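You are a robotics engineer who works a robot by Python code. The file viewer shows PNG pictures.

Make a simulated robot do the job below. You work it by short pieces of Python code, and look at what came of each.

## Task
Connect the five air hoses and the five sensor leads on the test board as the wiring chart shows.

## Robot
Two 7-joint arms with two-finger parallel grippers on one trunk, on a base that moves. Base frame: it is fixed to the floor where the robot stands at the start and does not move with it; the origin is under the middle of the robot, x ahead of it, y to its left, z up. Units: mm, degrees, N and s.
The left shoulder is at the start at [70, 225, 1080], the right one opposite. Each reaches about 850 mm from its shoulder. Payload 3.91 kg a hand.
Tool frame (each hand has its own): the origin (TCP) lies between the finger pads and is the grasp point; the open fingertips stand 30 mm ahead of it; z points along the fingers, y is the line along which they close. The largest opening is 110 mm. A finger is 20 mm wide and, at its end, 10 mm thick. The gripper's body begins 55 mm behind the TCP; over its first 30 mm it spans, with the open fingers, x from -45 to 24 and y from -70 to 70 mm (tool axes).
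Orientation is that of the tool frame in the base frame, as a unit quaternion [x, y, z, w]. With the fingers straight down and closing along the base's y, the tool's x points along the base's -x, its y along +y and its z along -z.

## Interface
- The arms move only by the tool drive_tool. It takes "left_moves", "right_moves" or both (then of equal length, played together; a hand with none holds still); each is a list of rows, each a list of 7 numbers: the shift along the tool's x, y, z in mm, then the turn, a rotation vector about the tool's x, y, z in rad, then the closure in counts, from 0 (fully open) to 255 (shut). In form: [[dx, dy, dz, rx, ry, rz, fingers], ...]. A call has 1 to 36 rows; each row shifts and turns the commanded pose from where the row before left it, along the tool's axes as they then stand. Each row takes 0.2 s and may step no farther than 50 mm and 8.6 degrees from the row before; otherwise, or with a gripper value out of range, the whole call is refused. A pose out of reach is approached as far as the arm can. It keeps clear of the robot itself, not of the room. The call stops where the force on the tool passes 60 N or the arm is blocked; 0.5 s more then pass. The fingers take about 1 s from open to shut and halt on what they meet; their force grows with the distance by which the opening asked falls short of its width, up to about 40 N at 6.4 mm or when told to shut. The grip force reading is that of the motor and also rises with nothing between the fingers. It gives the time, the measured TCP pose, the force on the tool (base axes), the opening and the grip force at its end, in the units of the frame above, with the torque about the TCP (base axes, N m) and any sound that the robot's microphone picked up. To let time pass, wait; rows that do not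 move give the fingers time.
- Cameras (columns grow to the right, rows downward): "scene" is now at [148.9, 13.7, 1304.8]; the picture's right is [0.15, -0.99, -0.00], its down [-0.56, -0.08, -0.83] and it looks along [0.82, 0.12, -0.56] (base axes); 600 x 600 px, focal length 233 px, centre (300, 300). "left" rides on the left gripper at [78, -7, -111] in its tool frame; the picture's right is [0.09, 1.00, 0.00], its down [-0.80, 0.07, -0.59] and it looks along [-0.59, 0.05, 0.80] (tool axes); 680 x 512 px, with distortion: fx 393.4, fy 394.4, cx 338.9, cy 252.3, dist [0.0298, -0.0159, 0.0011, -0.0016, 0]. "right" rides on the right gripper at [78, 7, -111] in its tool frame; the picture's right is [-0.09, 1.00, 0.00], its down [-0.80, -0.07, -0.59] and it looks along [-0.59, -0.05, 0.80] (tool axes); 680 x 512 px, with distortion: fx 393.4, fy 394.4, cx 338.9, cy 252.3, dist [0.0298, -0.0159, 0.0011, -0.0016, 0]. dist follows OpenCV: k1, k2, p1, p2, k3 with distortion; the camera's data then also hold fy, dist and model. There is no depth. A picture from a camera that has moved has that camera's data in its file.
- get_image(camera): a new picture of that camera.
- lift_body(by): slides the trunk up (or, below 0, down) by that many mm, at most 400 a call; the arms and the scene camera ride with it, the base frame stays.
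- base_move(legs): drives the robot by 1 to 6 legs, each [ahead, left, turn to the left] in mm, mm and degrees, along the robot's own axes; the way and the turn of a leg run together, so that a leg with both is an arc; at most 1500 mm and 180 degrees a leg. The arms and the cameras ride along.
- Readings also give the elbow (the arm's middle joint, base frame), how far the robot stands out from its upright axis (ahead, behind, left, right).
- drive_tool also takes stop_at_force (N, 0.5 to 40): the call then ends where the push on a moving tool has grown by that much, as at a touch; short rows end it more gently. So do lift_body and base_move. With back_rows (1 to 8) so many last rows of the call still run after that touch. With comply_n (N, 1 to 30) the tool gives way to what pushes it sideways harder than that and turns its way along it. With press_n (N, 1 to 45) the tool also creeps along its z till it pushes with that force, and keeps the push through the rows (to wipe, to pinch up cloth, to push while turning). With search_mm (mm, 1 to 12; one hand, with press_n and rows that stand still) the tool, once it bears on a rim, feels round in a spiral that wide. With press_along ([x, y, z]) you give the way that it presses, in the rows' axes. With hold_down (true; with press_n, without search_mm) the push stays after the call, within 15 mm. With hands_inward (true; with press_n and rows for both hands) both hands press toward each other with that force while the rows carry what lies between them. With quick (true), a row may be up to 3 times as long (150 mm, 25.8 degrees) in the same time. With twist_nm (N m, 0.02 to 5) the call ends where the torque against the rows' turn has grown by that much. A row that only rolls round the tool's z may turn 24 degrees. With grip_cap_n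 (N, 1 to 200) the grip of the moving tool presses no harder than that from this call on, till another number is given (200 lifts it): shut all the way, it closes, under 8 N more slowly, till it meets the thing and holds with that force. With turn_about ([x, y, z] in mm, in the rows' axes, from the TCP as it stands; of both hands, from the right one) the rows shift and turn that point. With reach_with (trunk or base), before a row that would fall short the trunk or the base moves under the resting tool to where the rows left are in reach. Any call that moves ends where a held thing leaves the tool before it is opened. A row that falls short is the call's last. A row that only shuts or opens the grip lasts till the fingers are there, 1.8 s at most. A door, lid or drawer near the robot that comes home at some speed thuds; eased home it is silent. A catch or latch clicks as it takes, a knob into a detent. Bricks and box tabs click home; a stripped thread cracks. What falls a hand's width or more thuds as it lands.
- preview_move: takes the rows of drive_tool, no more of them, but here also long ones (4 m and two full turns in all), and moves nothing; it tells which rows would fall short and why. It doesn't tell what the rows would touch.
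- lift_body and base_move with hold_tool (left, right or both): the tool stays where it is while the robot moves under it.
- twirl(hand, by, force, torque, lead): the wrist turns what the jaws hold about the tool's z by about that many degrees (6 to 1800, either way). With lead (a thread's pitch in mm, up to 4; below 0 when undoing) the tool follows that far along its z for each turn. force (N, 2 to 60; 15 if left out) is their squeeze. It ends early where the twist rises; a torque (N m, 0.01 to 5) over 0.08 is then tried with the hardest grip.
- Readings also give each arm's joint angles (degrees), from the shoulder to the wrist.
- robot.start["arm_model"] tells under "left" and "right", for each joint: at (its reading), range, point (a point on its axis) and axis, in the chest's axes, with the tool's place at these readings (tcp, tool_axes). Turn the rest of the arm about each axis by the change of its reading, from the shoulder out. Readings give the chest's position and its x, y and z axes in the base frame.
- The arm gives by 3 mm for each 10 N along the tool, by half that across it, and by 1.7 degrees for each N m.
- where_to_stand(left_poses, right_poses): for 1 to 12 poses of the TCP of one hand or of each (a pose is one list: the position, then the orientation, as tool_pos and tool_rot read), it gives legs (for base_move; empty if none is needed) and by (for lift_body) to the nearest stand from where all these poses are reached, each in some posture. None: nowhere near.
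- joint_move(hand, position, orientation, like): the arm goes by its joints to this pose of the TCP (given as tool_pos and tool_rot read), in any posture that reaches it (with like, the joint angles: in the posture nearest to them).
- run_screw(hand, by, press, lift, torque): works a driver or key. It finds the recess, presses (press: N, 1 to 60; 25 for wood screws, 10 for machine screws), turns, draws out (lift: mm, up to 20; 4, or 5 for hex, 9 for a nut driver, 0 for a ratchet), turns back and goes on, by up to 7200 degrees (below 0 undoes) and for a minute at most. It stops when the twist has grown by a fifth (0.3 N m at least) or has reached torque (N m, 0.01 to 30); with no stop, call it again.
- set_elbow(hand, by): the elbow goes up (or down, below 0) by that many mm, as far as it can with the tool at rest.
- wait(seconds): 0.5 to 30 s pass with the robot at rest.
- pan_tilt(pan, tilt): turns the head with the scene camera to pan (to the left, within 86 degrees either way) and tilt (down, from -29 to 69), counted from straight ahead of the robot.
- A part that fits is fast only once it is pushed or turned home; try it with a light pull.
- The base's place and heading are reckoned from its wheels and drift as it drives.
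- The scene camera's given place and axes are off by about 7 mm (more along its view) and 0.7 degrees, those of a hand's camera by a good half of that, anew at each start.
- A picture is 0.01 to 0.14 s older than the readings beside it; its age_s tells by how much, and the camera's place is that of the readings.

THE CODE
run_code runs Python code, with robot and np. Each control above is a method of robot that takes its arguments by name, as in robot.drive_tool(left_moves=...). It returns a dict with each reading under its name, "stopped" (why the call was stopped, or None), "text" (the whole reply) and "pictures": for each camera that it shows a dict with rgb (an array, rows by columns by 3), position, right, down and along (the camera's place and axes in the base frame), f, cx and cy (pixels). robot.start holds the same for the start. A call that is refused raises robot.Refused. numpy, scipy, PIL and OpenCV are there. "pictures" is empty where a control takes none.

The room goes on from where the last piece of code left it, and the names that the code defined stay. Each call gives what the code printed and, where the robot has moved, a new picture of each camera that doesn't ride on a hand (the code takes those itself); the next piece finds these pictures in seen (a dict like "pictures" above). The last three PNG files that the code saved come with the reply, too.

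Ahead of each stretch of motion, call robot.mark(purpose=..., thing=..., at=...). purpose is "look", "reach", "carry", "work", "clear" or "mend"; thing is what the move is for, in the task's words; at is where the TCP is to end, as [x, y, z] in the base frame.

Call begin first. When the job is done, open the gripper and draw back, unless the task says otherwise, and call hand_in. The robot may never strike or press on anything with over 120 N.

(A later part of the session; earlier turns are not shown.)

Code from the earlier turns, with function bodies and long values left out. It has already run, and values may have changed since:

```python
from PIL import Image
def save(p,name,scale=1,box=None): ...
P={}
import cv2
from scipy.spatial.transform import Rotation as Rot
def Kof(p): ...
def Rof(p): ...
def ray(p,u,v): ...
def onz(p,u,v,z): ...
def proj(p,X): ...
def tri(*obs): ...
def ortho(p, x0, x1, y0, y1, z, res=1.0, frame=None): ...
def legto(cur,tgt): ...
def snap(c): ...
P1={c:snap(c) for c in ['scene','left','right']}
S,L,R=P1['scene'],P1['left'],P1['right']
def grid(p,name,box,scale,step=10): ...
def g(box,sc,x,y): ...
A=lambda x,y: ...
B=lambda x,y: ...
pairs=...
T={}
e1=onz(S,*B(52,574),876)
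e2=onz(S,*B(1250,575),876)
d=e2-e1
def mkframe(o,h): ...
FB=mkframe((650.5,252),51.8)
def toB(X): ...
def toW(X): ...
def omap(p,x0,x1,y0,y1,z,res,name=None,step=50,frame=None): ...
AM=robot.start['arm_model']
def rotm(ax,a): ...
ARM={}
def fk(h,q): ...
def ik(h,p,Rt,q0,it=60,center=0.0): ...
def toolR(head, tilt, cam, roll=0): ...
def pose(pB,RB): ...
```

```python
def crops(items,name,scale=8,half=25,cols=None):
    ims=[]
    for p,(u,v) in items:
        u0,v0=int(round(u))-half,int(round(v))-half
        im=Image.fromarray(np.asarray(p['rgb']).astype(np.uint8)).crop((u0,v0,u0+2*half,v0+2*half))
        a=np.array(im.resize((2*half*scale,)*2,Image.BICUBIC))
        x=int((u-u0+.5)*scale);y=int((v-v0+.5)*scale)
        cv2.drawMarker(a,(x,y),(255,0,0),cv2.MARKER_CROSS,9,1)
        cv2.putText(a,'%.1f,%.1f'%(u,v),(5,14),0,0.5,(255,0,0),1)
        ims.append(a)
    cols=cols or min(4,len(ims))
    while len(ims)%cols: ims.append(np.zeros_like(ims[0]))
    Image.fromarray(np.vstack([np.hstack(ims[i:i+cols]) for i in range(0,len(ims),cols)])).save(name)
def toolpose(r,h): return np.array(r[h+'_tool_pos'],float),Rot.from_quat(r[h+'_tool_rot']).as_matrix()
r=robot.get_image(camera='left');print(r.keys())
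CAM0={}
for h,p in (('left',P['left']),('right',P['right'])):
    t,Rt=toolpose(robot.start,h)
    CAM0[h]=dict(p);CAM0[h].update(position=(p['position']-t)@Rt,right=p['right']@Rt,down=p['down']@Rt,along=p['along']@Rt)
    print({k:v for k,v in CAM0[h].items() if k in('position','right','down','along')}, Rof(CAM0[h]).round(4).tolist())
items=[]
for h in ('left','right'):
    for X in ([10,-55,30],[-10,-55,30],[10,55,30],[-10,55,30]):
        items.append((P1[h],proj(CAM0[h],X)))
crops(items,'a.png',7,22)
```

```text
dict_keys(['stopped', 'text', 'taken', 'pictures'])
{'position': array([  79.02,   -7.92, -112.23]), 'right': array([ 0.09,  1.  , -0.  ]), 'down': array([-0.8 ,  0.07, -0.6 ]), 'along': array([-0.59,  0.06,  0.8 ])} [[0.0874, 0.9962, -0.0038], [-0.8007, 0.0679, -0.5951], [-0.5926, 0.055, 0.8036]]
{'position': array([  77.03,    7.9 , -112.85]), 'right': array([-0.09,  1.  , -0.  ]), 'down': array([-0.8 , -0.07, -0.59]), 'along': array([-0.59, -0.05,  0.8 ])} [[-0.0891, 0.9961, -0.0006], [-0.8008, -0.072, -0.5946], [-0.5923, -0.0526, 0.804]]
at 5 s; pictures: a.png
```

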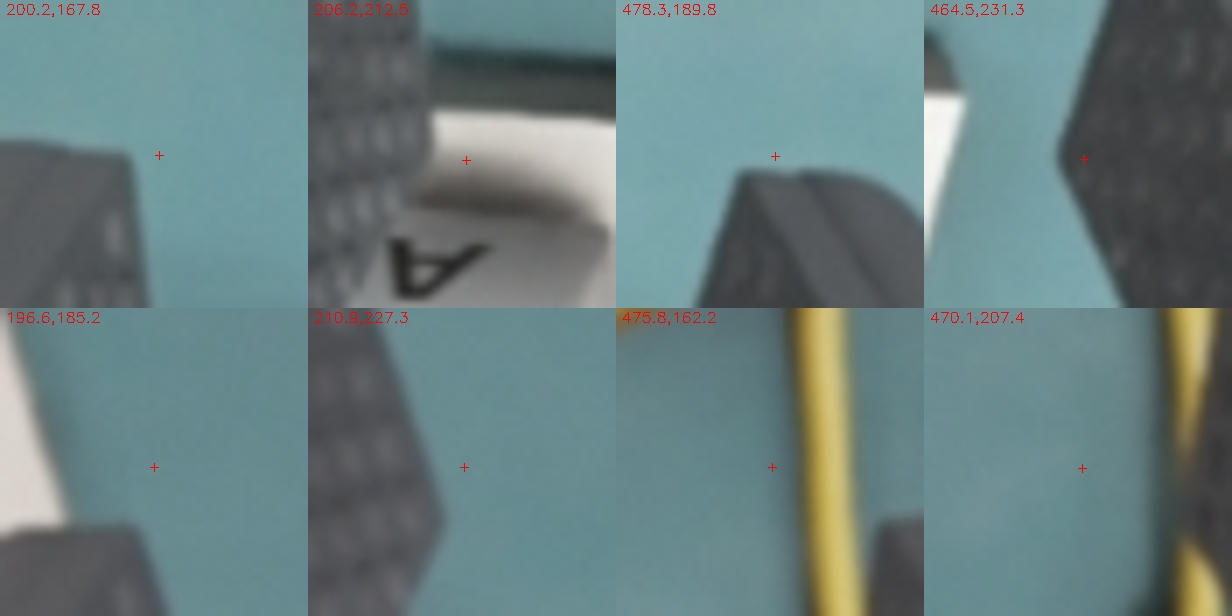

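```python
from scipy.optimize import least_squares
from scipy import ndimage as ndi
def gray(p): return np.asarray(p['rgb']).astype(float).mean(2)
bol={'left':[(91,320.5),(207.5,327),(474,344),(578.5,351.5)],'right':[(59.5,383),(181.5,375.5),(491,358.5),(627,352)]}
def darkc(p,uv,rad=6):
    G=gray(p);u,v=uv
    for _ in range(4):
        yy,xx=np.mgrid[int(v)-rad-2:int(v)+rad+3,int(u)-rad-2:int(u)+rad+3]
        m=(xx-u)**2+(yy-v)**2<=rad**2;g_=G[yy,xx];lo=g_[m].min();hi=np.percentile(g_[m],75)
        w=np.clip((lo+hi)/2+0.15*(hi-lo)-g_,0,0.4*(hi-lo))*m
        u,v=(w*xx).sum()/w.sum(),(w*yy).sum()/w.sum()
    return (u,v)
for h in bol: bol[h]=[darkc(P1[h],b) for b in bol[h]]
crops([(P1[h],b) for h in bol for b in bol[h]],'a.png',6,20)
tips={'left':[(196.1,168.1),(201.8,211.5),(473.4,191.9),(460.6,230.9)],'right':[(193.5,193.3),(208.3,235.0),(490.8,169.9),(485,214.5)]}
# nominal mounts
NOM={}
for h,s in (('left',1),('right',-1)):
    Rn=Rot.from_matrix(np.array([[0.088*s,0.9961,0],[-0.8008,0.0705*s,-0.5948],[-0.5925,0.0525*s,0.8038]])).as_matrix()
    NOM[h]=(np.array([78.,-7.4*s,-111.3]),Rn)
def camtool(p,h):
    Rt=Rof(p).T@NOM[h][1];Rt=Rot.from_matrix(Rt).as_matrix();return np.array(p['position'])-Rt@NOM[h][0],Rt
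for PP in (P,P1):
    for h in NOM:
        t,Rt=camtool(PP[h],h);print(h,t,Rot.from_matrix(Rt).as_quat().round(4).tolist())
def corr(p,c):
    q=dict(p);Rm=Rof(p);q['position']=np.array(p['position'])+Rm.T@c[:3]
    R2=Rot.from_rotvec(np.radians(c[3:6])).as_matrix()@Rm
    q['right'],q['down'],q['along']=R2;return q
def tcam(h,c):
    p=dict(P[h]);p['position']=NOM[h][0];p['right'],p['down'],p['along']=NOM[h][1];return corr(p,c)
def res(x):
    out=[]
    bx,bz,y1,y2,fw,fz=x[12:18]
    for i,h in enumerate(('left','right')):
        c=x[6*i:6*i+6];p=tcam(h,c)
        out+=list((proj(p,[[fw,-55,fz],[-fw,-55,fz],[fw,55,fz],[-fw,55,fz]])-tips[h]).ravel()/0.6)
        out+=list((proj(p,[[bx,-y2,bz],[bx,-y1,bz],[bx,y1,bz],[bx,y2,bz]])-bol[h]).ravel()/0.4)
        out+=list(c/[2.5,2.5,5,.4,.4,.4])
    out+=[(fw-10)/.5,(fz-30)/.5,(bx-24)/5]
    return np.array(out)
s=least_squares(res,np.r_[np.zeros(12),24,-55,25,50,10,30]);print(s.x,s.cost);print(s.fun)
CC={'left':s.x[:6],'right':s.x[6:12],'scene':np.zeros(6)}
```

```text
left [ 478.29  183.34 1063.16] [0.0003, 1.0, 0.0008, -0.001]
right [ 395.45 -203.51 1059.72] [0.0006, 1.0, 0.0004, -0.0011]
left [ 673.48  110.81 1061.48] [-0.4362, 0.8998, -0.0, -0.0001]
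right [ 926.05 -193.59 1059.69] [-0.4358, 0.9, -0.0009, -0.0011]
[  1.47   0.47  -1.39  -0.26  -0.14   0.22  -1.68  -2.79   8.84   0.07  -0.01   0.06  23.14 -62.47  24.86  45.31   9.49  29.88] 6.609295525120277
[ 0.1   0.13 -0.02 -1.26  0.42  0.21  0.1   0.84 -0.07  0.43  0.01  0.22 -0.03 -0.34 -0.07 -0.32  0.59  0.19 -0.28 -0.64 -0.34  0.56  0.56 -0.2   0.02  0.06
  0.86 -0.31 -1.18  0.5  -0.02  0.03 -0.08  0.19 -0.03 -0.12  0.01 -0.12 -0.67 -1.12  1.77  0.18 -0.02  0.15 -1.02 -0.23 -0.17]
at 5 s; pictures: a.png
```

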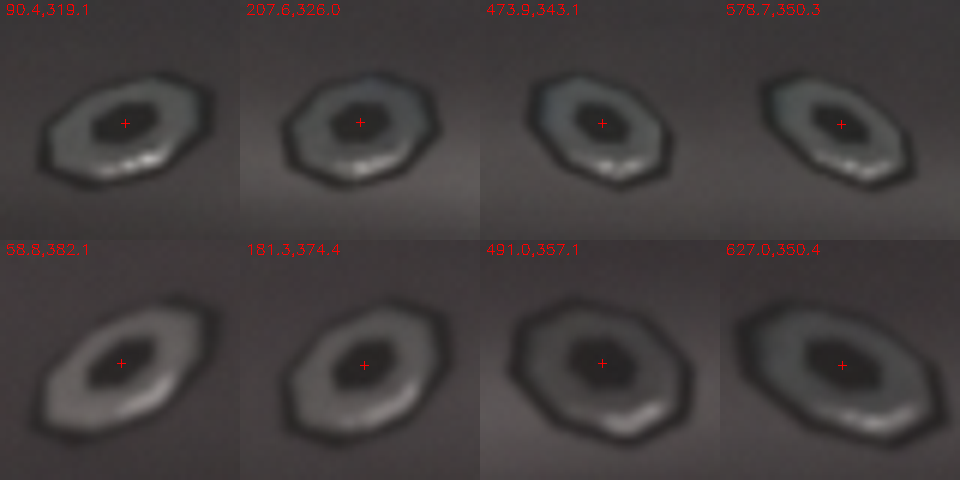

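```python
rng=np.random.default_rng(0)
def chestT(stand,z=1080):
    return Rot.from_euler('z',stand[2],degrees=True).as_matrix(),np.array([stand[0],stand[1],z])
def margin(h,q):
    r_=ARM[h]['rng'];return float(np.min(np.minimum(q-r_[:,0],r_[:,1]-q)))
def sols(h,pB,RB,stand,z=1080,n=24):
    Rc,tc=chestT(stand,z);p=Rc.T@(np.array(pB,float)-tc);Rt=Rc.T@RB;out=[]
    for i in range(n):
        r_=ARM[h]['rng'];q0=r_[:,0]+(r_[:,1]-r_[:,0])*rng.uniform(.1,.9,7)
        q,e,pts=ik(h,p,Rt,q0,it=50,center=0.15)
        if e<1 and not any(np.abs(q-o[0]).max()<35 for o in out): out.append((q,Rc@pts[3]+tc))
    return sorted(out,key=lambda o:-margin(h,o[0]))
def show(h,pB,RB,stand,z=1080,tag=''):
    ss=sols(h,pB,RB,stand,z);print(tag,h,len(ss))
    for q,e in ss[:4]: print('    ',q.round(0),'elbow',e.round(0),'m',round(margin(h,q)))
st=(-572,-285,0)
show('right',[-200,-65,892],toolR(90,50,1),st,tag='H1 grasp')
show('left',[-200,-65,892],toolR(90,50,1),st,tag='H1 grasp')
show('left',[-150,-390,892],toolR(-70,50,1),st,tag='H2 grasp')
for h in ('left','right'):
  for ps in (-90,-45,0,45,90):
    show(h,[55,-224,950],toolR(ps,40,-1),st,tag='ins %d'%ps)
```

```text
H1 grasp right 2
     [ 107.    8. -111.  105.  -18.    3.  -77.] elbow [-218. -535. 1162.] m 31
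     [  61.    6.  -63.  100.  -64.  -18. -108.] elbow [-239. -525.  942.] m 20
H1 grasp left 1
     [ 138.   -7. -140.  119.  -79.   33.   89.] elbow [-295. -107. 1290.] m 5
H2 grasp left 2
     [ 88.  33. -92. 119. -39. -13. -82.] elbow [-243.   86. 1073.] m 25
     [  13.  -22.  -38.  114.   78. -105.   78.] elbow [-429. -183.  817.] m 1
ins -90 left 1
     [ 103.   24. -100.   59.  -63.   44.   48.] elbow [-232.   47. 1142.] m 21
ins -45 left 3
     [ 83.  34. -66.  86. -70.  -9.  90.] elbow [-248.   94. 1058.] m 14
     [  44.  -16.   -8.   89.   56. -106.  -81.] elbow [-292. -145.  887.] m 7
     [-63. 146.  64.  92. -39.  11. 111.] elbow [-272.   94. 1191.] m 1
ins 0 left 4
     [ 41.   0. -27.  97.   5. -98.  22.] elbow [-296.  -67.  865.] m 17
     [  41.   -8.  -12.   94.  -47. -100.   59.] elbow [-294. -104.  871.] m 15
     [  49.    4.  -43.   92.   58. -101.  -16.] elbow [-269.  -52.  896.] m 14
     [101.  23. -89.  87. -77. -26. 151.] elbow [-227.   40. 1134.] m 7
ins 45 left 1
     [ 121.  -12. -130.   63.  -80.   12. -160.] elbow [-251. -135. 1221.] m 4
ins 90 left 0
ins -90 right 0
ins -45 right 2
     [  67.  -17.  -47.   55.   -9. -112.   91.] elbow [-241. -408.  983.] m 3
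     [  72.  -18.  -65.   49.   42. -113.   50.] elbow [-237. -400. 1004.] m 2
ins 0 right 4
     [ 51.  -8. -42.  82.  13. -96.  30.] elbow [-267. -454.  906.] m 15
     [ 56. -11. -51.  74.  62. -97. -10.] elbow [-256. -435.  931.] m 12
     [106.   0. -97.  70. -75. -20. 158.] elbow [-217. -491. 1162.] m 9
     [ 136.  -16. -141.   79.  -39.   14. -171.] elbow [-296. -415. 1274.] m 1
ins 45 right 2
     [ 108.   17. -104.   81.  -47.    4.  115.] elbow [-227. -580. 1169.] m 37
     [ 79.  13. -58.  74. -73. -24.  91.] elbow [-213. -561. 1036.] m 11
ins 90 right 2
     [ 109.   10. -116.   59.  -36.   49.   76.] elbow [-222. -545. 1172.] m 31
     [ 94.   5. -77.  40. -77.  25.  40.] elbow [-206. -514. 1108.] m 7
at 5 s; pictures: none, as the robot has not moved
```

```python
grid(S,'a.png',(240,360,320,425),12)
grid(P['scene'],'b.png',(330,295,390,340),16)
grid(R,'c.png',(380,0,680,220),4,20)
```

```text
at 5 s; pictures: a.png, b.png, c.png
```

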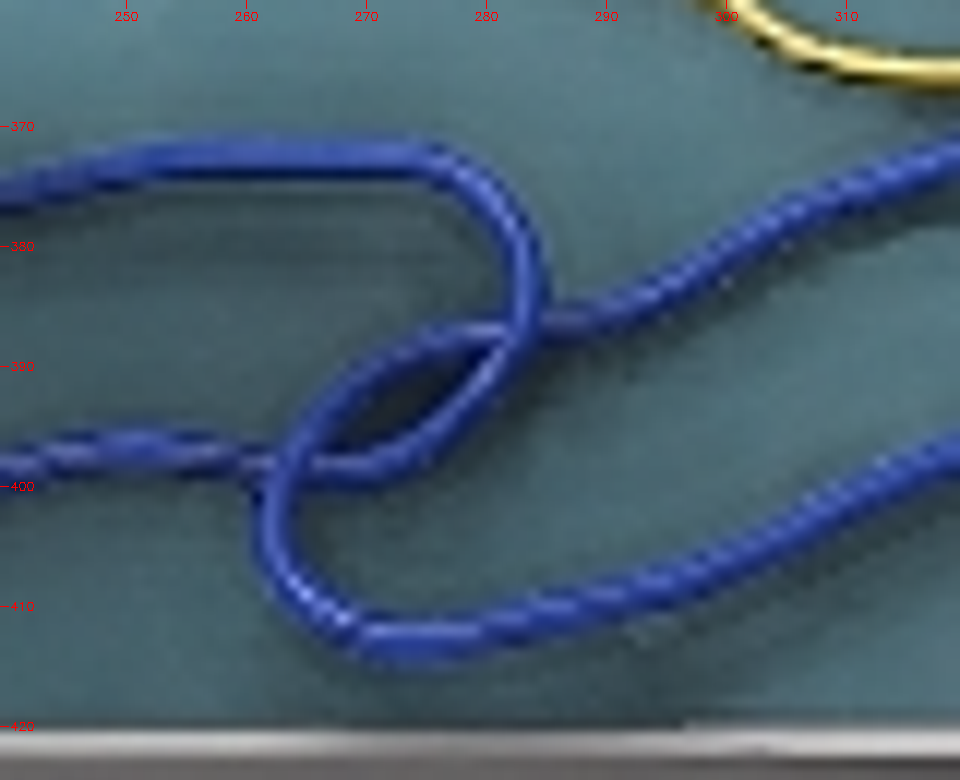

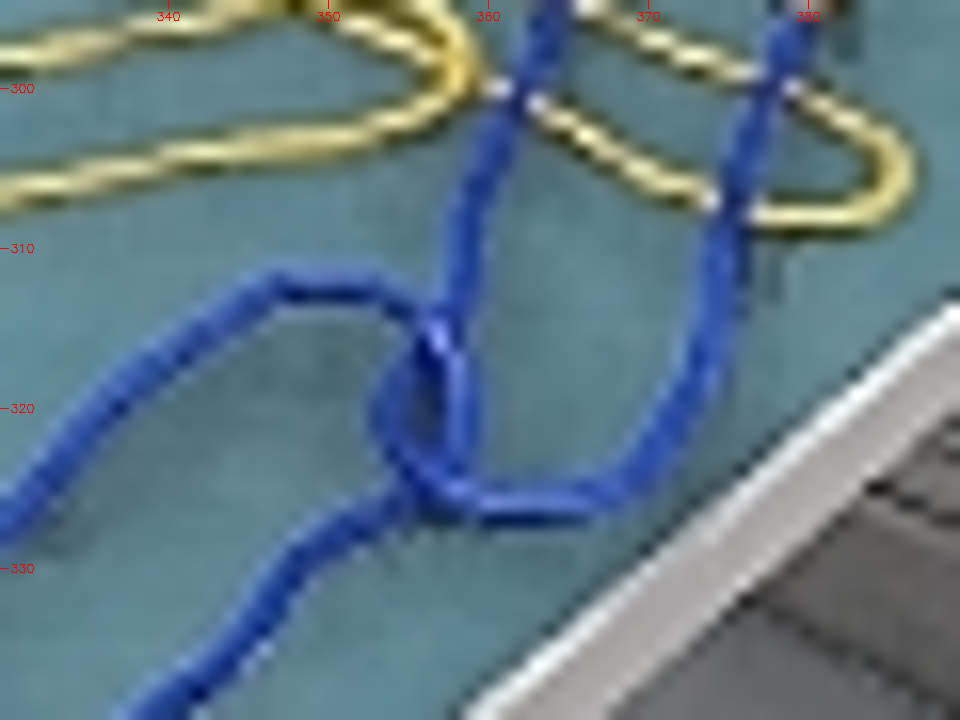

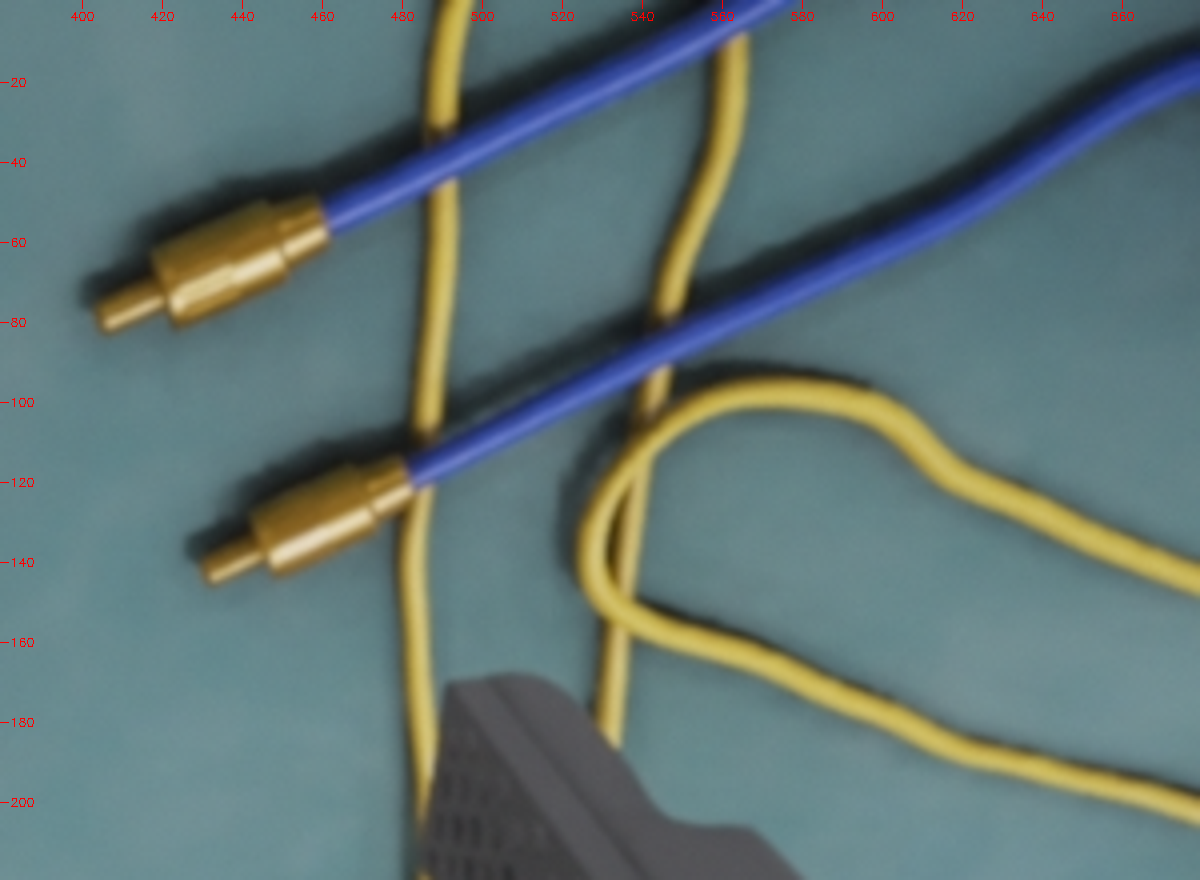

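```python
from scipy.interpolate import PchipInterpolator
G=np.array([-5.8,0,26.5])   # grip point in the tool frame (near the fingertips)
def Rp(head,tilt,roll): return toolR(head,tilt,1)@rotm([0,0,1],np.radians(roll))
LAST=dict(r)
def keep(r):
    global LAST
    if 'left_tool_pos' in r: LAST=r
    return r
def curB(h):
    t,Rt=toolpose(LAST,h);return toB(t),FB[0].T@Rt
ORI={'left':np.array([0,0,-180.]),'right':np.array([0,0,180.])}
def params(h):
    t,RB=curB(h);o0=ORI[h]
    f=lambda o:np.r_[np.degrees(Rot.from_matrix(Rp(*o).T@RB).as_rotvec()),1e-3*(o-o0)]
    z=RB[:,2]
    if z[2]<-0.998: o=o0.copy()
    else: o=least_squares(f,o0).x
    return np.r_[t+RB@G,o]
def dense(h,wps,n=400):
    t0,R0=curB(h);p0=params(h);Wp=np.array([p0]+[np.array(w,float) for w in wps])
    d=np.diff(Wp,axis=0);seg=np.maximum(np.linalg.norm(d[:,:3],axis=1)/45,np.linalg.norm(d[:,3:],axis=1)/8)+0.3
    s=np.r_[0,np.cumsum(seg)];ss=np.linspace(0,s[-1],n)
    Q=PchipInterpolator(s,Wp)(ss) if len(Wp)>2 else Wp[0]+np.outer(ss/s[-1],d[0])
    off=Rot.from_matrix(Rp(*p0[3:]).T@R0).as_rotvec()
    Rs=[Rp(*q[3:])@Rot.from_rotvec(off*max(0,1-i/(n-1))).as_matrix() for i,q in enumerate(Q)]
    ts=np.array([q[:3]-Rm@G for q,Rm in zip(Q,Rs)])
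    return ts,Rot.from_matrix(np.array(Rs))
def cost(ts,Rs,v,w):
    return np.r_[0,np.cumsum(np.maximum(np.linalg.norm(np.diff(ts,axis=0),axis=1)/v,np.degrees((Rs[:-1].inv()*Rs[1:]).magnitude())/w)+1e-9)]
def resample(ts,Rs,c,N):
    wt=np.ones(N)
    if N>=4: wt[0]=wt[-1]=0.5
    tg=np.r_[0,np.cumsum(wt)]/wt.sum()*c[-1];idx=np.interp(tg,c,np.arange(len(c)))
    from scipy.spatial.transform import Slerp
    return np.array([np.interp(idx,np.arange(len(c)),ts[:,k]) for k in range(3)]).T,Slerp(np.arange(len(c)),Rs)(np.clip(idx,0,len(c)-1))
GRIP={'left':0,'right':0}
def cnt(mm): return int(round(np.clip(255*(1-mm/110),0,255)))
def torows(ts,Rs,g0,g1):
    rows=[];N=len(ts)-1
    for i in range(N):
        rows.append([*map(float,Rs[i].inv().apply(ts[i+1]-ts[i])),*map(float,(Rs[i].inv()*Rs[i+1]).as_rotvec()),int(round(g0+(g1-g0)*min(1,(i+1)/max(1,N*0.7))))])
    return rows
def plan(v=45,w=8.3,grip={},**hw):
    D={h:dense(h,wps) for h,wps in hw.items()};C={h:cost(*D[h],v,w) for h in D}
    m=max(c[-1] for c in C.values());N=int(np.ceil(m))+(1 if m>2 else 0)
    out={}
    for h in D:
        ts,Rs=resample(*D[h],C[h],N)
        out[h]=dict(rows=torows(ts,Rs,GRIP[h],grip.get(h,GRIP[h])),ts=ts,Rs=Rs,end=np.array(hw[h][-1],float))
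    return out
def chestB():
    return FB[0].T@Rot.from_matrix(np.array(LAST['chest axes']).T).as_matrix(),toB(LAST['chest position'])
def simq(h,ts,Rs,q=None,ch=None,pr=True):
    Rc,tc=ch or chestB();q=np.array(LAST[h+'_joint angles']) if q is None else q;log=[]
    for t,Rm in zip(ts,Rs.as_matrix()):
        q,e,pts=ik(h,Rc.T@(t-tc),Rc.T@Rm,q,it=17,center=0.01);log.append((q,e,pts@Rc.T+tc))
    if pr:
        for i in sorted(set(list(range(0,len(log),5))+[len(log)-1])):
            q,e,pts=log[i];print(' ',h,i,q.round(0),'e%.0f'%e,'elb',pts[3].round(0),'wr',pts[5].round(0))
    return log
def prev(pl):
    rr={h+'_moves':pl[h]['rows'][:36] for h in pl}
    r=robot.preview_move(**rr);print(len(list(pl.values())[0]['rows']),'rows;',r['text'])
def brief(r,hs=('left','right')):
    print('t',r['clock'],'stopped',r['stopped'],*[l for l in r['text'].split('\n') if not l.startswith(('left_','right_','clock','trunk','robot x','stands','chest','head'))])
    for h in hs:
        print(' ',h,'G',params(h).round(1),'F',(np.array(r[h+'_ft_force'])@FB[0]).round(1),'w',r[h+'_width'],'gf',r[h+'_gripper_force'],'q',np.round(r[h+'_joint angles']).astype(int),'elb',toB(r[h+'_elbow']).round(0))
def run(pl,purpose=None,thing=None,**kw):
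    if purpose:
        h=list(pl)[0];robot.mark(purpose=purpose,thing=thing,at=[float(x) for x in toW(pl[h]['ts'][-1])])
    N=len(list(pl.values())[0]['rows']);k=int(np.ceil(N/36));m=int(np.ceil(N/k))
    for i in range(0,N,m):
        r=keep(robot.drive_tool(**{h+'_moves':pl[h]['rows'][i:i+m] for h in pl},**kw))
        if r['stopped']: break
    for h in pl:
        ORI[h]=pl[h]['end'][3:].copy();GRIP[h]=pl[h]['rows'][-1][6]
    brief(r,list(pl));return r
LAST={'left_tool_pos':[673.1,109.9,1063.2],'left_tool_rot':[-0.438,0.899,0,-0.001],'right_tool_pos':[924.4,-194.4,1057.4],'right_tool_rot':[-0.436,0.9,0,-0.001],
 'left_joint angles':[148.4,26.6,-128.5,93.2,-83.8,49.3,141.2],'right_joint angles':[159.1,39.1,-127.4,114.3,-83.8,49.8,150.1],'chest position':[523.3,-376.5,1080.2],'chest axes':[[0.619,0.7854,-0.0035],[-0.7854,0.619,0.0002],[0.0023,0.0026,1.0]]}
print(params('left'),params('right'))
pl=plan(right=[[-190,-330,1020,40,20,105],[-200,-55,925,90,50,0]],left=[[-150,80,1060,-50,20,-165],[-215,150,1070,-108,40,-180]],grip={'right':cnt(28)})
prev(pl)
for h in pl: simq(h,pl[h]['ts'],pl[h]['Rs'])
```

```text
[ -91.94 -105.6  1036.69    0.      0.   -180.  ] [-175.67 -491.29 1030.89    0.      0.    180.  ]
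34 rows; left hand would fall short: row 14, 15, 16, 17, 18, 19, 20, 21, 22, 23, 24, 25, 26, 27, 28, 29, 30, 31 (row 14: joint 1, 3, 5 at its end (1 is at the shoulder); short by 9.0 mm and 3.0 degrees; another posture of the arm reaches the last pose; with reach_with the robot looks for a place from which the rows are in reach)
  right 0 [ 159.   39. -128.  114.  -83.   50.  150.] e0 elb [-406. -688. 1303.] wr [-181. -491. 1247.]
  right 5 [ 157.   39. -120.  119.  -78.   45.  127.] e0 elb [-401. -689. 1300.] wr [-208. -453. 1244.]
  right 10 [ 152.   39. -112.  123.  -71.   39.  100.] e0 elb [-386. -687. 1295.] wr [-231. -416. 1236.]
  right 15 [ 146.   37. -105.  125.  -64.   32.   71.] e0 elb [-363. -677. 1288.] wr [-245. -381. 1222.]
  right 20 [ 139.   33. -101.  125.  -56.   23.   39.] e0 elb [-332. -659. 1277.] wr [-248. -346. 1199.]
  right 25 [ 130.   27. -101.  123.  -45.   13.    1.] e0 elb [-293. -631. 1257.] wr [-240. -306. 1161.]
  right 30 [ 121.   18. -104.  115.  -32.    7.  -41.] e0 elb [-254. -589. 1225.] wr [-220. -258. 1111.]
  right 34 [ 113.   11. -107.  107.  -21.    8.  -72.] e0 elb [-230. -550. 1193.] wr [-200. -217. 1069.]
  left 0 [ 148.   26. -130.   93.  -83.   50.  141.] e0 elb [-351.   53. 1310.] wr [ -97. -106. 1253.]
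  left 5 [ 155.   36. -133.  100.  -82.   45.  123.] e0 elb [-386.   99. 1303.] wr [-125.  -52. 1258.]
  left 10 [ 163.   47. -139.  105.  -83.   41.  100.] e0 elb [-429.  145. 1282.] wr [-156.   14. 1262.]
  left 15 [ 167.   54. -145.  102.  -83.   41.   74.] e21 elb [-449.  171. 1259.] wr [-160.   77. 1257.]
  left 20 [ 167.   62. -145.   97.  -83.   41.   51.] e52 elb [-457.  197. 1223.] wr [-161.  132. 1245.]
  left 25 [ 167.   69. -145.   92.  -83.   45.   30.] e82 elb [-465.  213. 1191.] wr [-164.  183. 1229.]
  left 30 [ 167.   74. -145.   89.  -83.   51.   16.] e120 elb [-470.  222. 1167.] wr [-169.  216. 1211.]
  left 34 [ 167.   77. -145.   93.  -83.   55.   11.] e150 elb [-472.  226. 1153.] wr [-171.  206. 1190.]
at 5 s; pictures: scene
```

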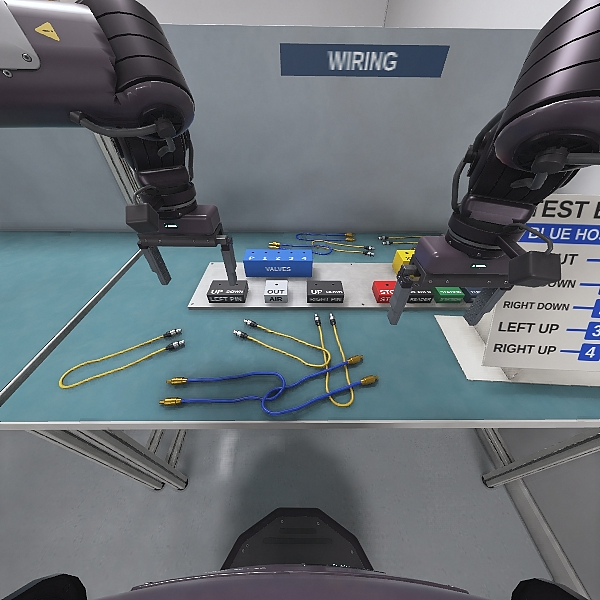

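```python
pl=plan(right=[[-190,-330,1020,40,20,105],[-200,-55,925,90,50,0]],left=[[-125,40,1050,-30,20,-110],[-130,110,1040,-65,50,0]],grip={'right':cnt(28),'left':cnt(28)})
prev(pl)
lg=simq('left',pl['left']['ts'],pl['left']['Rs'])
def longrows(h,wps,per=4):
    ts,Rs=dense(h,wps);c=cost(ts,Rs,45,8.3);ts,Rs=resample(ts,Rs,c,36);return torows(ts,Rs,0,0),ts,Rs
for end in ([55,-330,935,30,40,180],[178,-300,965,20,40,180]):
    rows,ts,Rs=longrows('right',[[-190,-330,1020,40,20,105],[-200,-55,925,90,50,0],[-200,-55,875,90,50,0],[-190,-110,1000,80,50,20],[end[0]-30,end[1]+10,end[2]+70,end[3]+10,42,160],end])
    print(robot.preview_move(right_moves=rows)['text']);lg=simq('right',ts,Rs)
```

```text
34 rows; left hand would fall short: row 14, 15, 16, 17, 18, 19, 20, 21, 22, 23, 24, 25, 26, 27, 28, 30 (row 14: joint 1, 5 at its end (1 is at the shoulder); short by 5.0 mm and 4.0 degrees; another posture of the arm reaches the last pose; with reach_with the robot looks for a place from which the rows are in reach)
  left 0 [ 148.   26. -130.   93.  -83.   50.  141.] e0 elb [-351.   53. 1310.] wr [ -97. -106. 1253.]
  left 5 [ 157.   38. -134.  102.  -81.   43.  107.] e0 elb [-398.  112. 1299.] wr [-135.  -40. 1258.]
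  left 10 [ 165.   53. -138.  107.  -83.   37.   64.] e0 elb [-442.  167. 1262.] wr [-169.   32. 1258.]
  left 15 [ 169.   63. -141.  106.  -83.   34.   20.] e10 elb [-462.  198. 1221.] wr [-180.   88. 1249.]
  left 20 [ 169.   72. -140.  102.  -83.   34.  -23.] e20 elb [-470.  217. 1182.] wr [-181.  138. 1236.]
  left 25 [ 169.   77. -141.   96.  -83.   38.  -67.] e25 elb [-475.  226. 1155.] wr [-180.  188. 1219.]
  left 30 [ 169.   79. -145.   89.  -83.   47. -112.] e24 elb [-476.  229. 1145.] wr [-177.  232. 1198.]
  left 34 [ 169.   82. -146.   87.  -83.   52. -140.] e21 elb [-479.  232. 1130.] wr [-180.  252. 1179.]
every row is in reach
  right 0 [ 159.   39. -128.  114.  -83.   50.  150.] e0 elb [-406. -688. 1303.] wr [-181. -491. 1247.]
  right 5 [ 155.   38. -116.  123.  -72.   42.  109.] e0 elb [-397. -686. 1301.] wr [-225. -426. 1239.]
  right 10 [ 147.   34. -106.  126.  -57.   29.   57.] e0 elb [-359. -667. 1293.] wr [-247. -364. 1214.]
  right 15 [ 134.   24. -104.  120.  -38.   15.   -6.] e0 elb [-301. -616. 1274.] wr [-236. -291. 1169.]
  right 20 [ 115.    9. -114.  108.  -14.    5.  -69.] e0 elb [-232. -543. 1199.] wr [-202. -224. 1038.]
  right 25 [119.  35. -97. 121. -40.   4.  -2.] e0 elb [-280. -669. 1201.] wr [-203. -336. 1147.]
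  right 30 [112.  43. -92. 111. -53.   5.  52.] e0 elb [-290. -703. 1167.] wr [-134. -406. 1155.]
  right 35 [103.  37. -90.  97. -61.  -8. 113.] e0 elb [-261. -676. 1139.] wr [ -74. -407. 1118.]
  right 36 [101.  35. -90.  96. -61. -11. 119.] e0 elb [-255. -671. 1129.] wr [ -69. -402. 1097.]
every row is in reach
  right 0 [ 159.   39. -128.  114.  -83.   50.  150.] e0 elb [-406. -688. 1303.] wr [-181. -491. 1247.]
  right 5 [ 155.   38. -116.  123.  -71.   42.  108.] e0 elb [-396. -686. 1301.] wr [-225. -426. 1239.]
  right 10 [ 146.   34. -106.  126.  -56.   28.   55.] e0 elb [-358. -666. 1293.] wr [-248. -362. 1213.]
  right 15 [ 134.   23. -105.  120.  -37.   14.   -9.] e0 elb [-298. -613. 1273.] wr [-235. -287. 1166.]
  right 20 [ 117.   12. -112.  110.  -17.    5.  -64.] e0 elb [-238. -556. 1208.] wr [-205. -232. 1061.]
  right 25 [119.  32. -96. 115. -42.   6.   2.] e0 elb [-275. -657. 1208.] wr [-181. -329. 1165.]
  right 30 [112.  28. -92.  87. -56.   5.  51.] e0 elb [-252. -638. 1182.] wr [ -55. -370. 1184.]
  right 35 [103.  12. -88.  55. -63.  -7. 105.] e0 elb [-217. -558. 1148.] wr [  37. -354. 1149.]
  right 36 [100.  11. -87.  53. -63. -10. 110.] e0 elb [-213. -551. 1135.] wr [  43. -349. 1127.]
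at 5 s; pictures: scene
```

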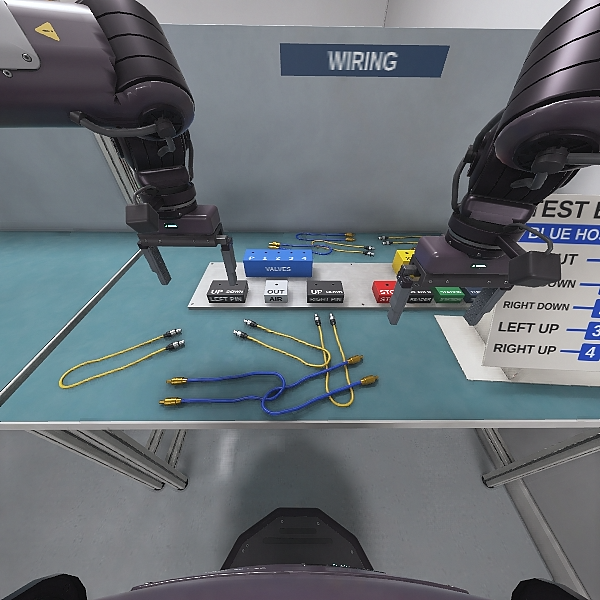

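```python
def cp(p,c): return corr(p,CC[c])
X,e=tri((S,483,364),(cp(R,'right'),182/1.5-.5,180/1.5-.5));print('chart BL',toB(X),e)
X,e=tri((P['scene'],385+228/9-.5,170+840/9-.5),(cp(R,'right'),182/1.5-.5,180/1.5-.5));print('chart BL',toB(X),e)
yl=toB(X)[1]
for nm,uv in dict(TL=(385+52/9-.5,170+122/9-.5)).items():
    o,d=ray(P['scene'],*uv);o=toB(o);d=d@FB[0];print(nm,o+d*(yl-o[1])/d[1])
for uv in ((233/1.5,149/1.5),(318/1.5,428/1.5)): print('foot',toB(onz(cp(R,'right'),*uv,869)))
o,d=ray(P['scene'],385+620/9,170+630/9);o=toB(o);d=d@FB[0];print('BR',o+d*(toB(X)[0]-o[0])/d[0])
for wp in ([[-70,0,1040,-10,25,-120],[-60,110,1030,-25,50,0]],[[-80,0,1030,-10,25,-120],[-70,110,1010,-40,50,0]],[[-60,110,1020,-30,40,-180]]):
    p_=plan(left=wp);print(wp);lg=simq('left',p_['left']['ts'],p_['left']['Rs']);prev(p_)
```

```text
chart BL [-184.93 -634.68  906.26] [1.1, 1.1]
chart BL [-187.56 -629.96  913.41] [1.3, 1.3]
TL [ -43.53 -629.96 1178.23]
foot [-185.91 -624.81  869.  ]
foot [  -9.92 -634.11  869.  ]
BR [ -187.56 -1163.31   871.21]
[[-70, 0, 1040, -10, 25, -120], [-60, 110, 1030, -25, 50, 0]]
  left 0 [ 148.   26. -130.   93.  -83.   50.  141.] e0 elb [-351.   53. 1310.] wr [ -97. -106. 1253.]
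  left 5 [ 155.   41. -132.  104.  -77.   35.  109.] e0 elb [-394.  123. 1287.] wr [-134.  -42. 1249.]
  left 10 [ 155.   60. -128.  109.  -79.   20.   65.] e0 elb [-426.  187. 1226.] wr [-163.   24. 1234.]
  left 15 [ 150.   75. -119.  111.  -80.   12.   16.] e0 elb [-451.  222. 1157.] wr [-183.   81. 1217.]
  left 20 [ 141.   86. -108.  110.  -76.   10.  -33.] e0 elb [-477.  235. 1106.] wr [-197.  131. 1197.]
  left 25 [ 131.   93. -100.  109.  -71.   13.  -79.] e0 elb [-500.  237. 1081.] wr [-205.  170. 1179.]
  left 27 [128.  94. -97. 108. -70.  14. -93.] e0 elb [-506.  237. 1077.] wr [-207.  179. 1174.]
27 rows; every row is in reach
[[-80, 0, 1030, -10, 25, -120], [-70, 110, 1010, -40, 50, 0]]
  left 0 [ 148.   26. -130.   93.  -83.   50.  141.] e0 elb [-351.   53. 1310.] wr [ -97. -106. 1253.]
  left 5 [ 155.   43. -131.  106.  -78.   34.  110.] e0 elb [-398.  131. 1283.] wr [-141.  -40. 1243.]
  left 10 [ 155.   63. -127.  113.  -79.   19.   64.] e0 elb [-431.  196. 1213.] wr [-174.   26. 1223.]
  left 15 [ 148.   79. -117.  113.  -80.   11.   14.] e0 elb [-458.  227. 1140.] wr [-192.   86. 1203.]
  left 20 [ 138.   89. -107.  111.  -76.   13.  -37.] e0 elb [-486.  236. 1094.] wr [-200.  144. 1181.]
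  left 25 [ 128.   93. -100.  105.  -71.   21.  -86.] e0 elb [-503.  237. 1079.] wr [-199.  194. 1162.]
  left 28 [ 123.   94.  -97.  101.  -70.   27. -110.] e0 elb [-504.  237. 1079.] wr [-194.  214. 1154.]
28 rows; every row is in reach
[[-60, 110, 1020, -30, 40, -180]]
  left 0 [ 148.   26. -130.   93.  -83.   50.  141.] e0 elb [-351.   53. 1310.] wr [ -97. -106. 1253.]
  left 5 [ 157.   66. -131.  108.  -78.   21.  111.] e0 elb [-441.  205. 1200.] wr [-165.   66. 1219.]
  left 8 [ 150.   87. -121.  102.  -78.   18.   81.] e0 elb [-480.  235. 1105.] wr [-184.  182. 1182.]
8 rows; every row is in reach
at 5 s; pictures: scene
```

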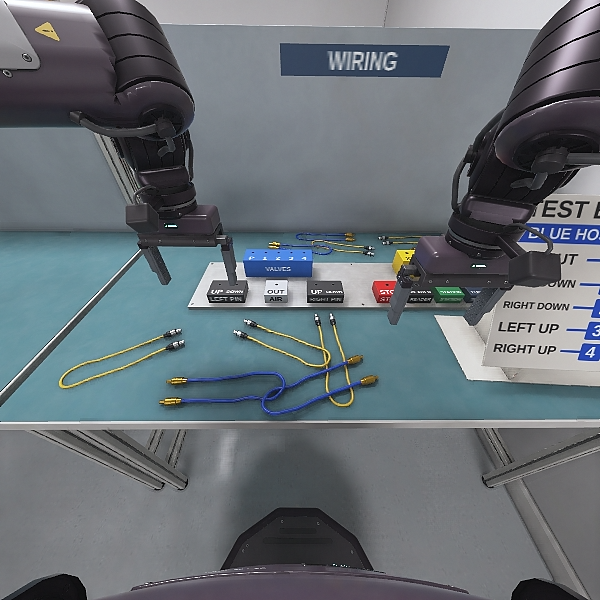

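```python
pl=plan(right=[[-190,-330,1020,40,20,105],[-200,-55,925,90,50,0]],left=[[-75,40,1035,-15,25,-180],[-60,115,1030,-30,40,-180]],grip={'right':cnt(28)})
r=run(pl,'reach','air hose 1, first plug')
PICS=[]
def shot(c,tag=''):
    p=dict(snap(c));p['cam']=c;p['tag']=tag;p['FB']=FB;p['read']={k:v for k,v in LAST.items() if k not in('pictures','text')};PICS.append(p);return p
pr=shot('right','pre b');pL=shot('left','park');pS=shot('scene')
save(pr,'a.png',1.5);save(pL,'b.png',1.5)
```

```text
t 12.7 stopped None left joints allow a turn about the tool's z of: [250.0, -90.0] right joints allow a turn about the tool's z of: [270.0, -130.0]
  right G [-202.7  -55.1  926.5   90.4   49.6    0.3] F [-0.2 -0.2  0.4] w 28.5 gf 0.0 q [ 129    5 -121  109   -3    9  -60] elb [-266. -520. 1259.]
  left G [ -58.2  115.1 1030.4  -30.    40.  -180.2] F [-0.3  0.  -0.3] w 110.1 gf 0.1 q [ 150   86 -119  101  -80   18   81] elb [-480.  238. 1108.]
at 13 s; pictures: scene, a.png, b.png
```

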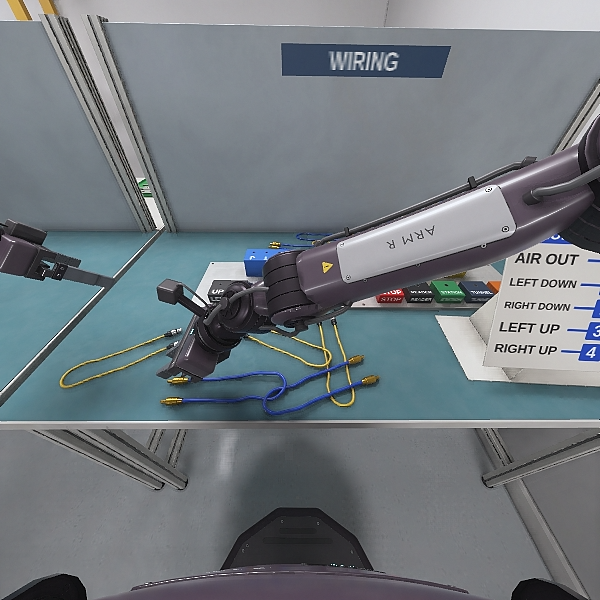

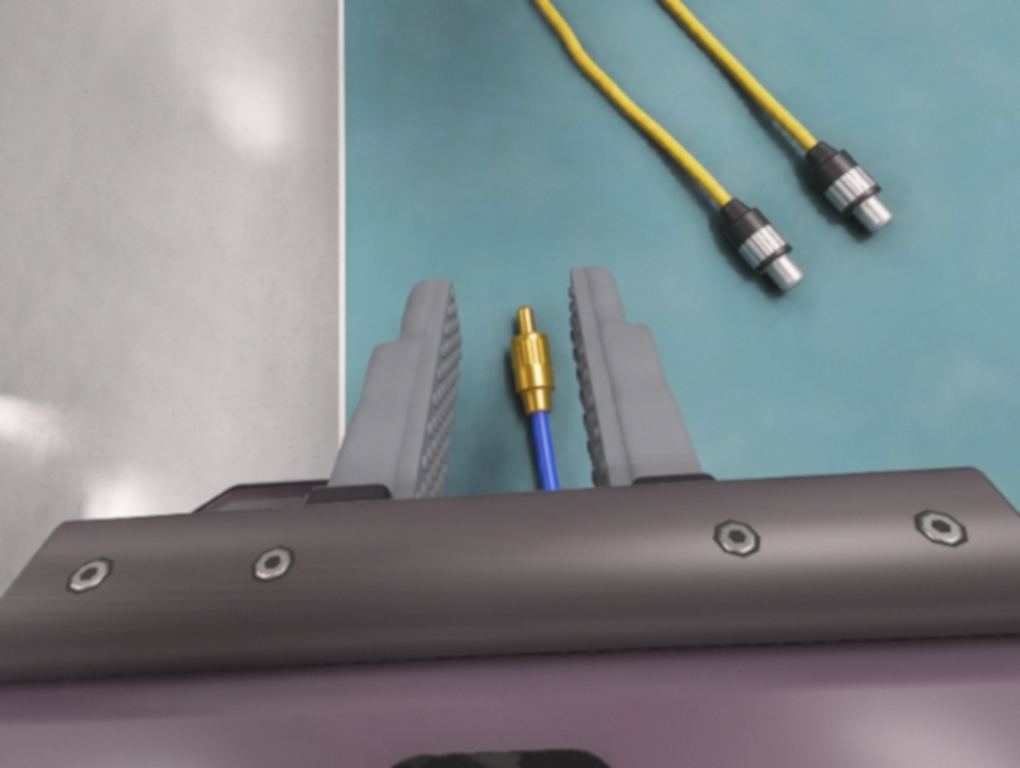

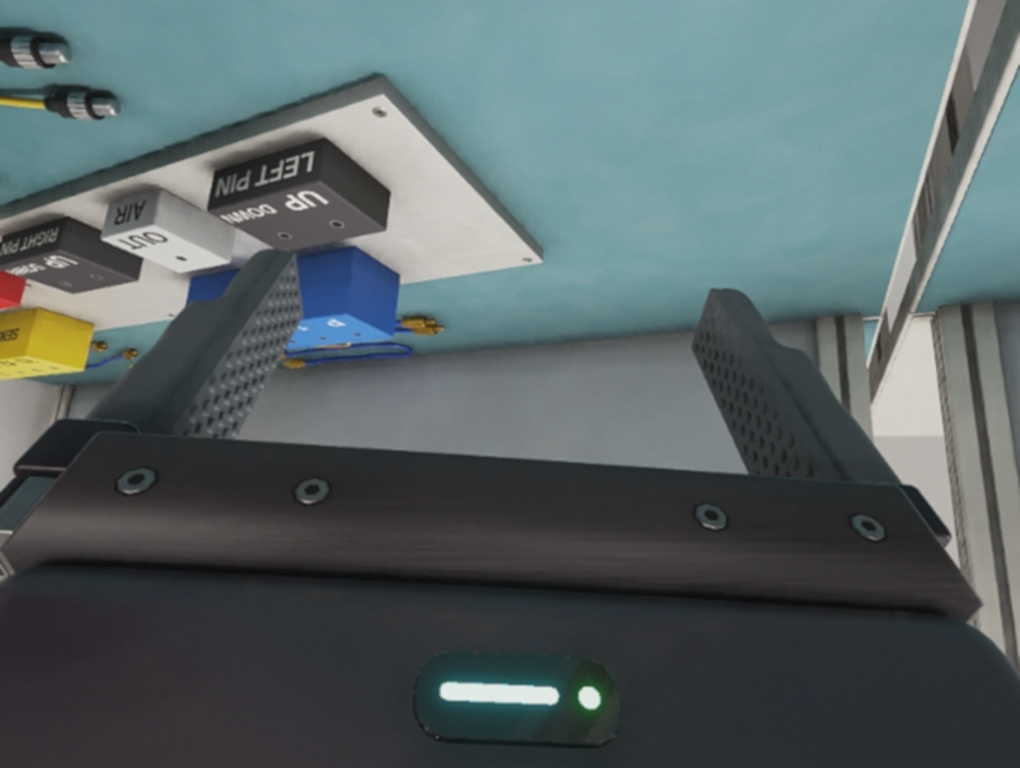

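```python
grid(pr,'a.png',(300,80,620,330),4,20)
grid(pL,'b.png',(0,10,380,260),3.4,20)
```

```text
at 13 s; pictures: a.png, b.png
```

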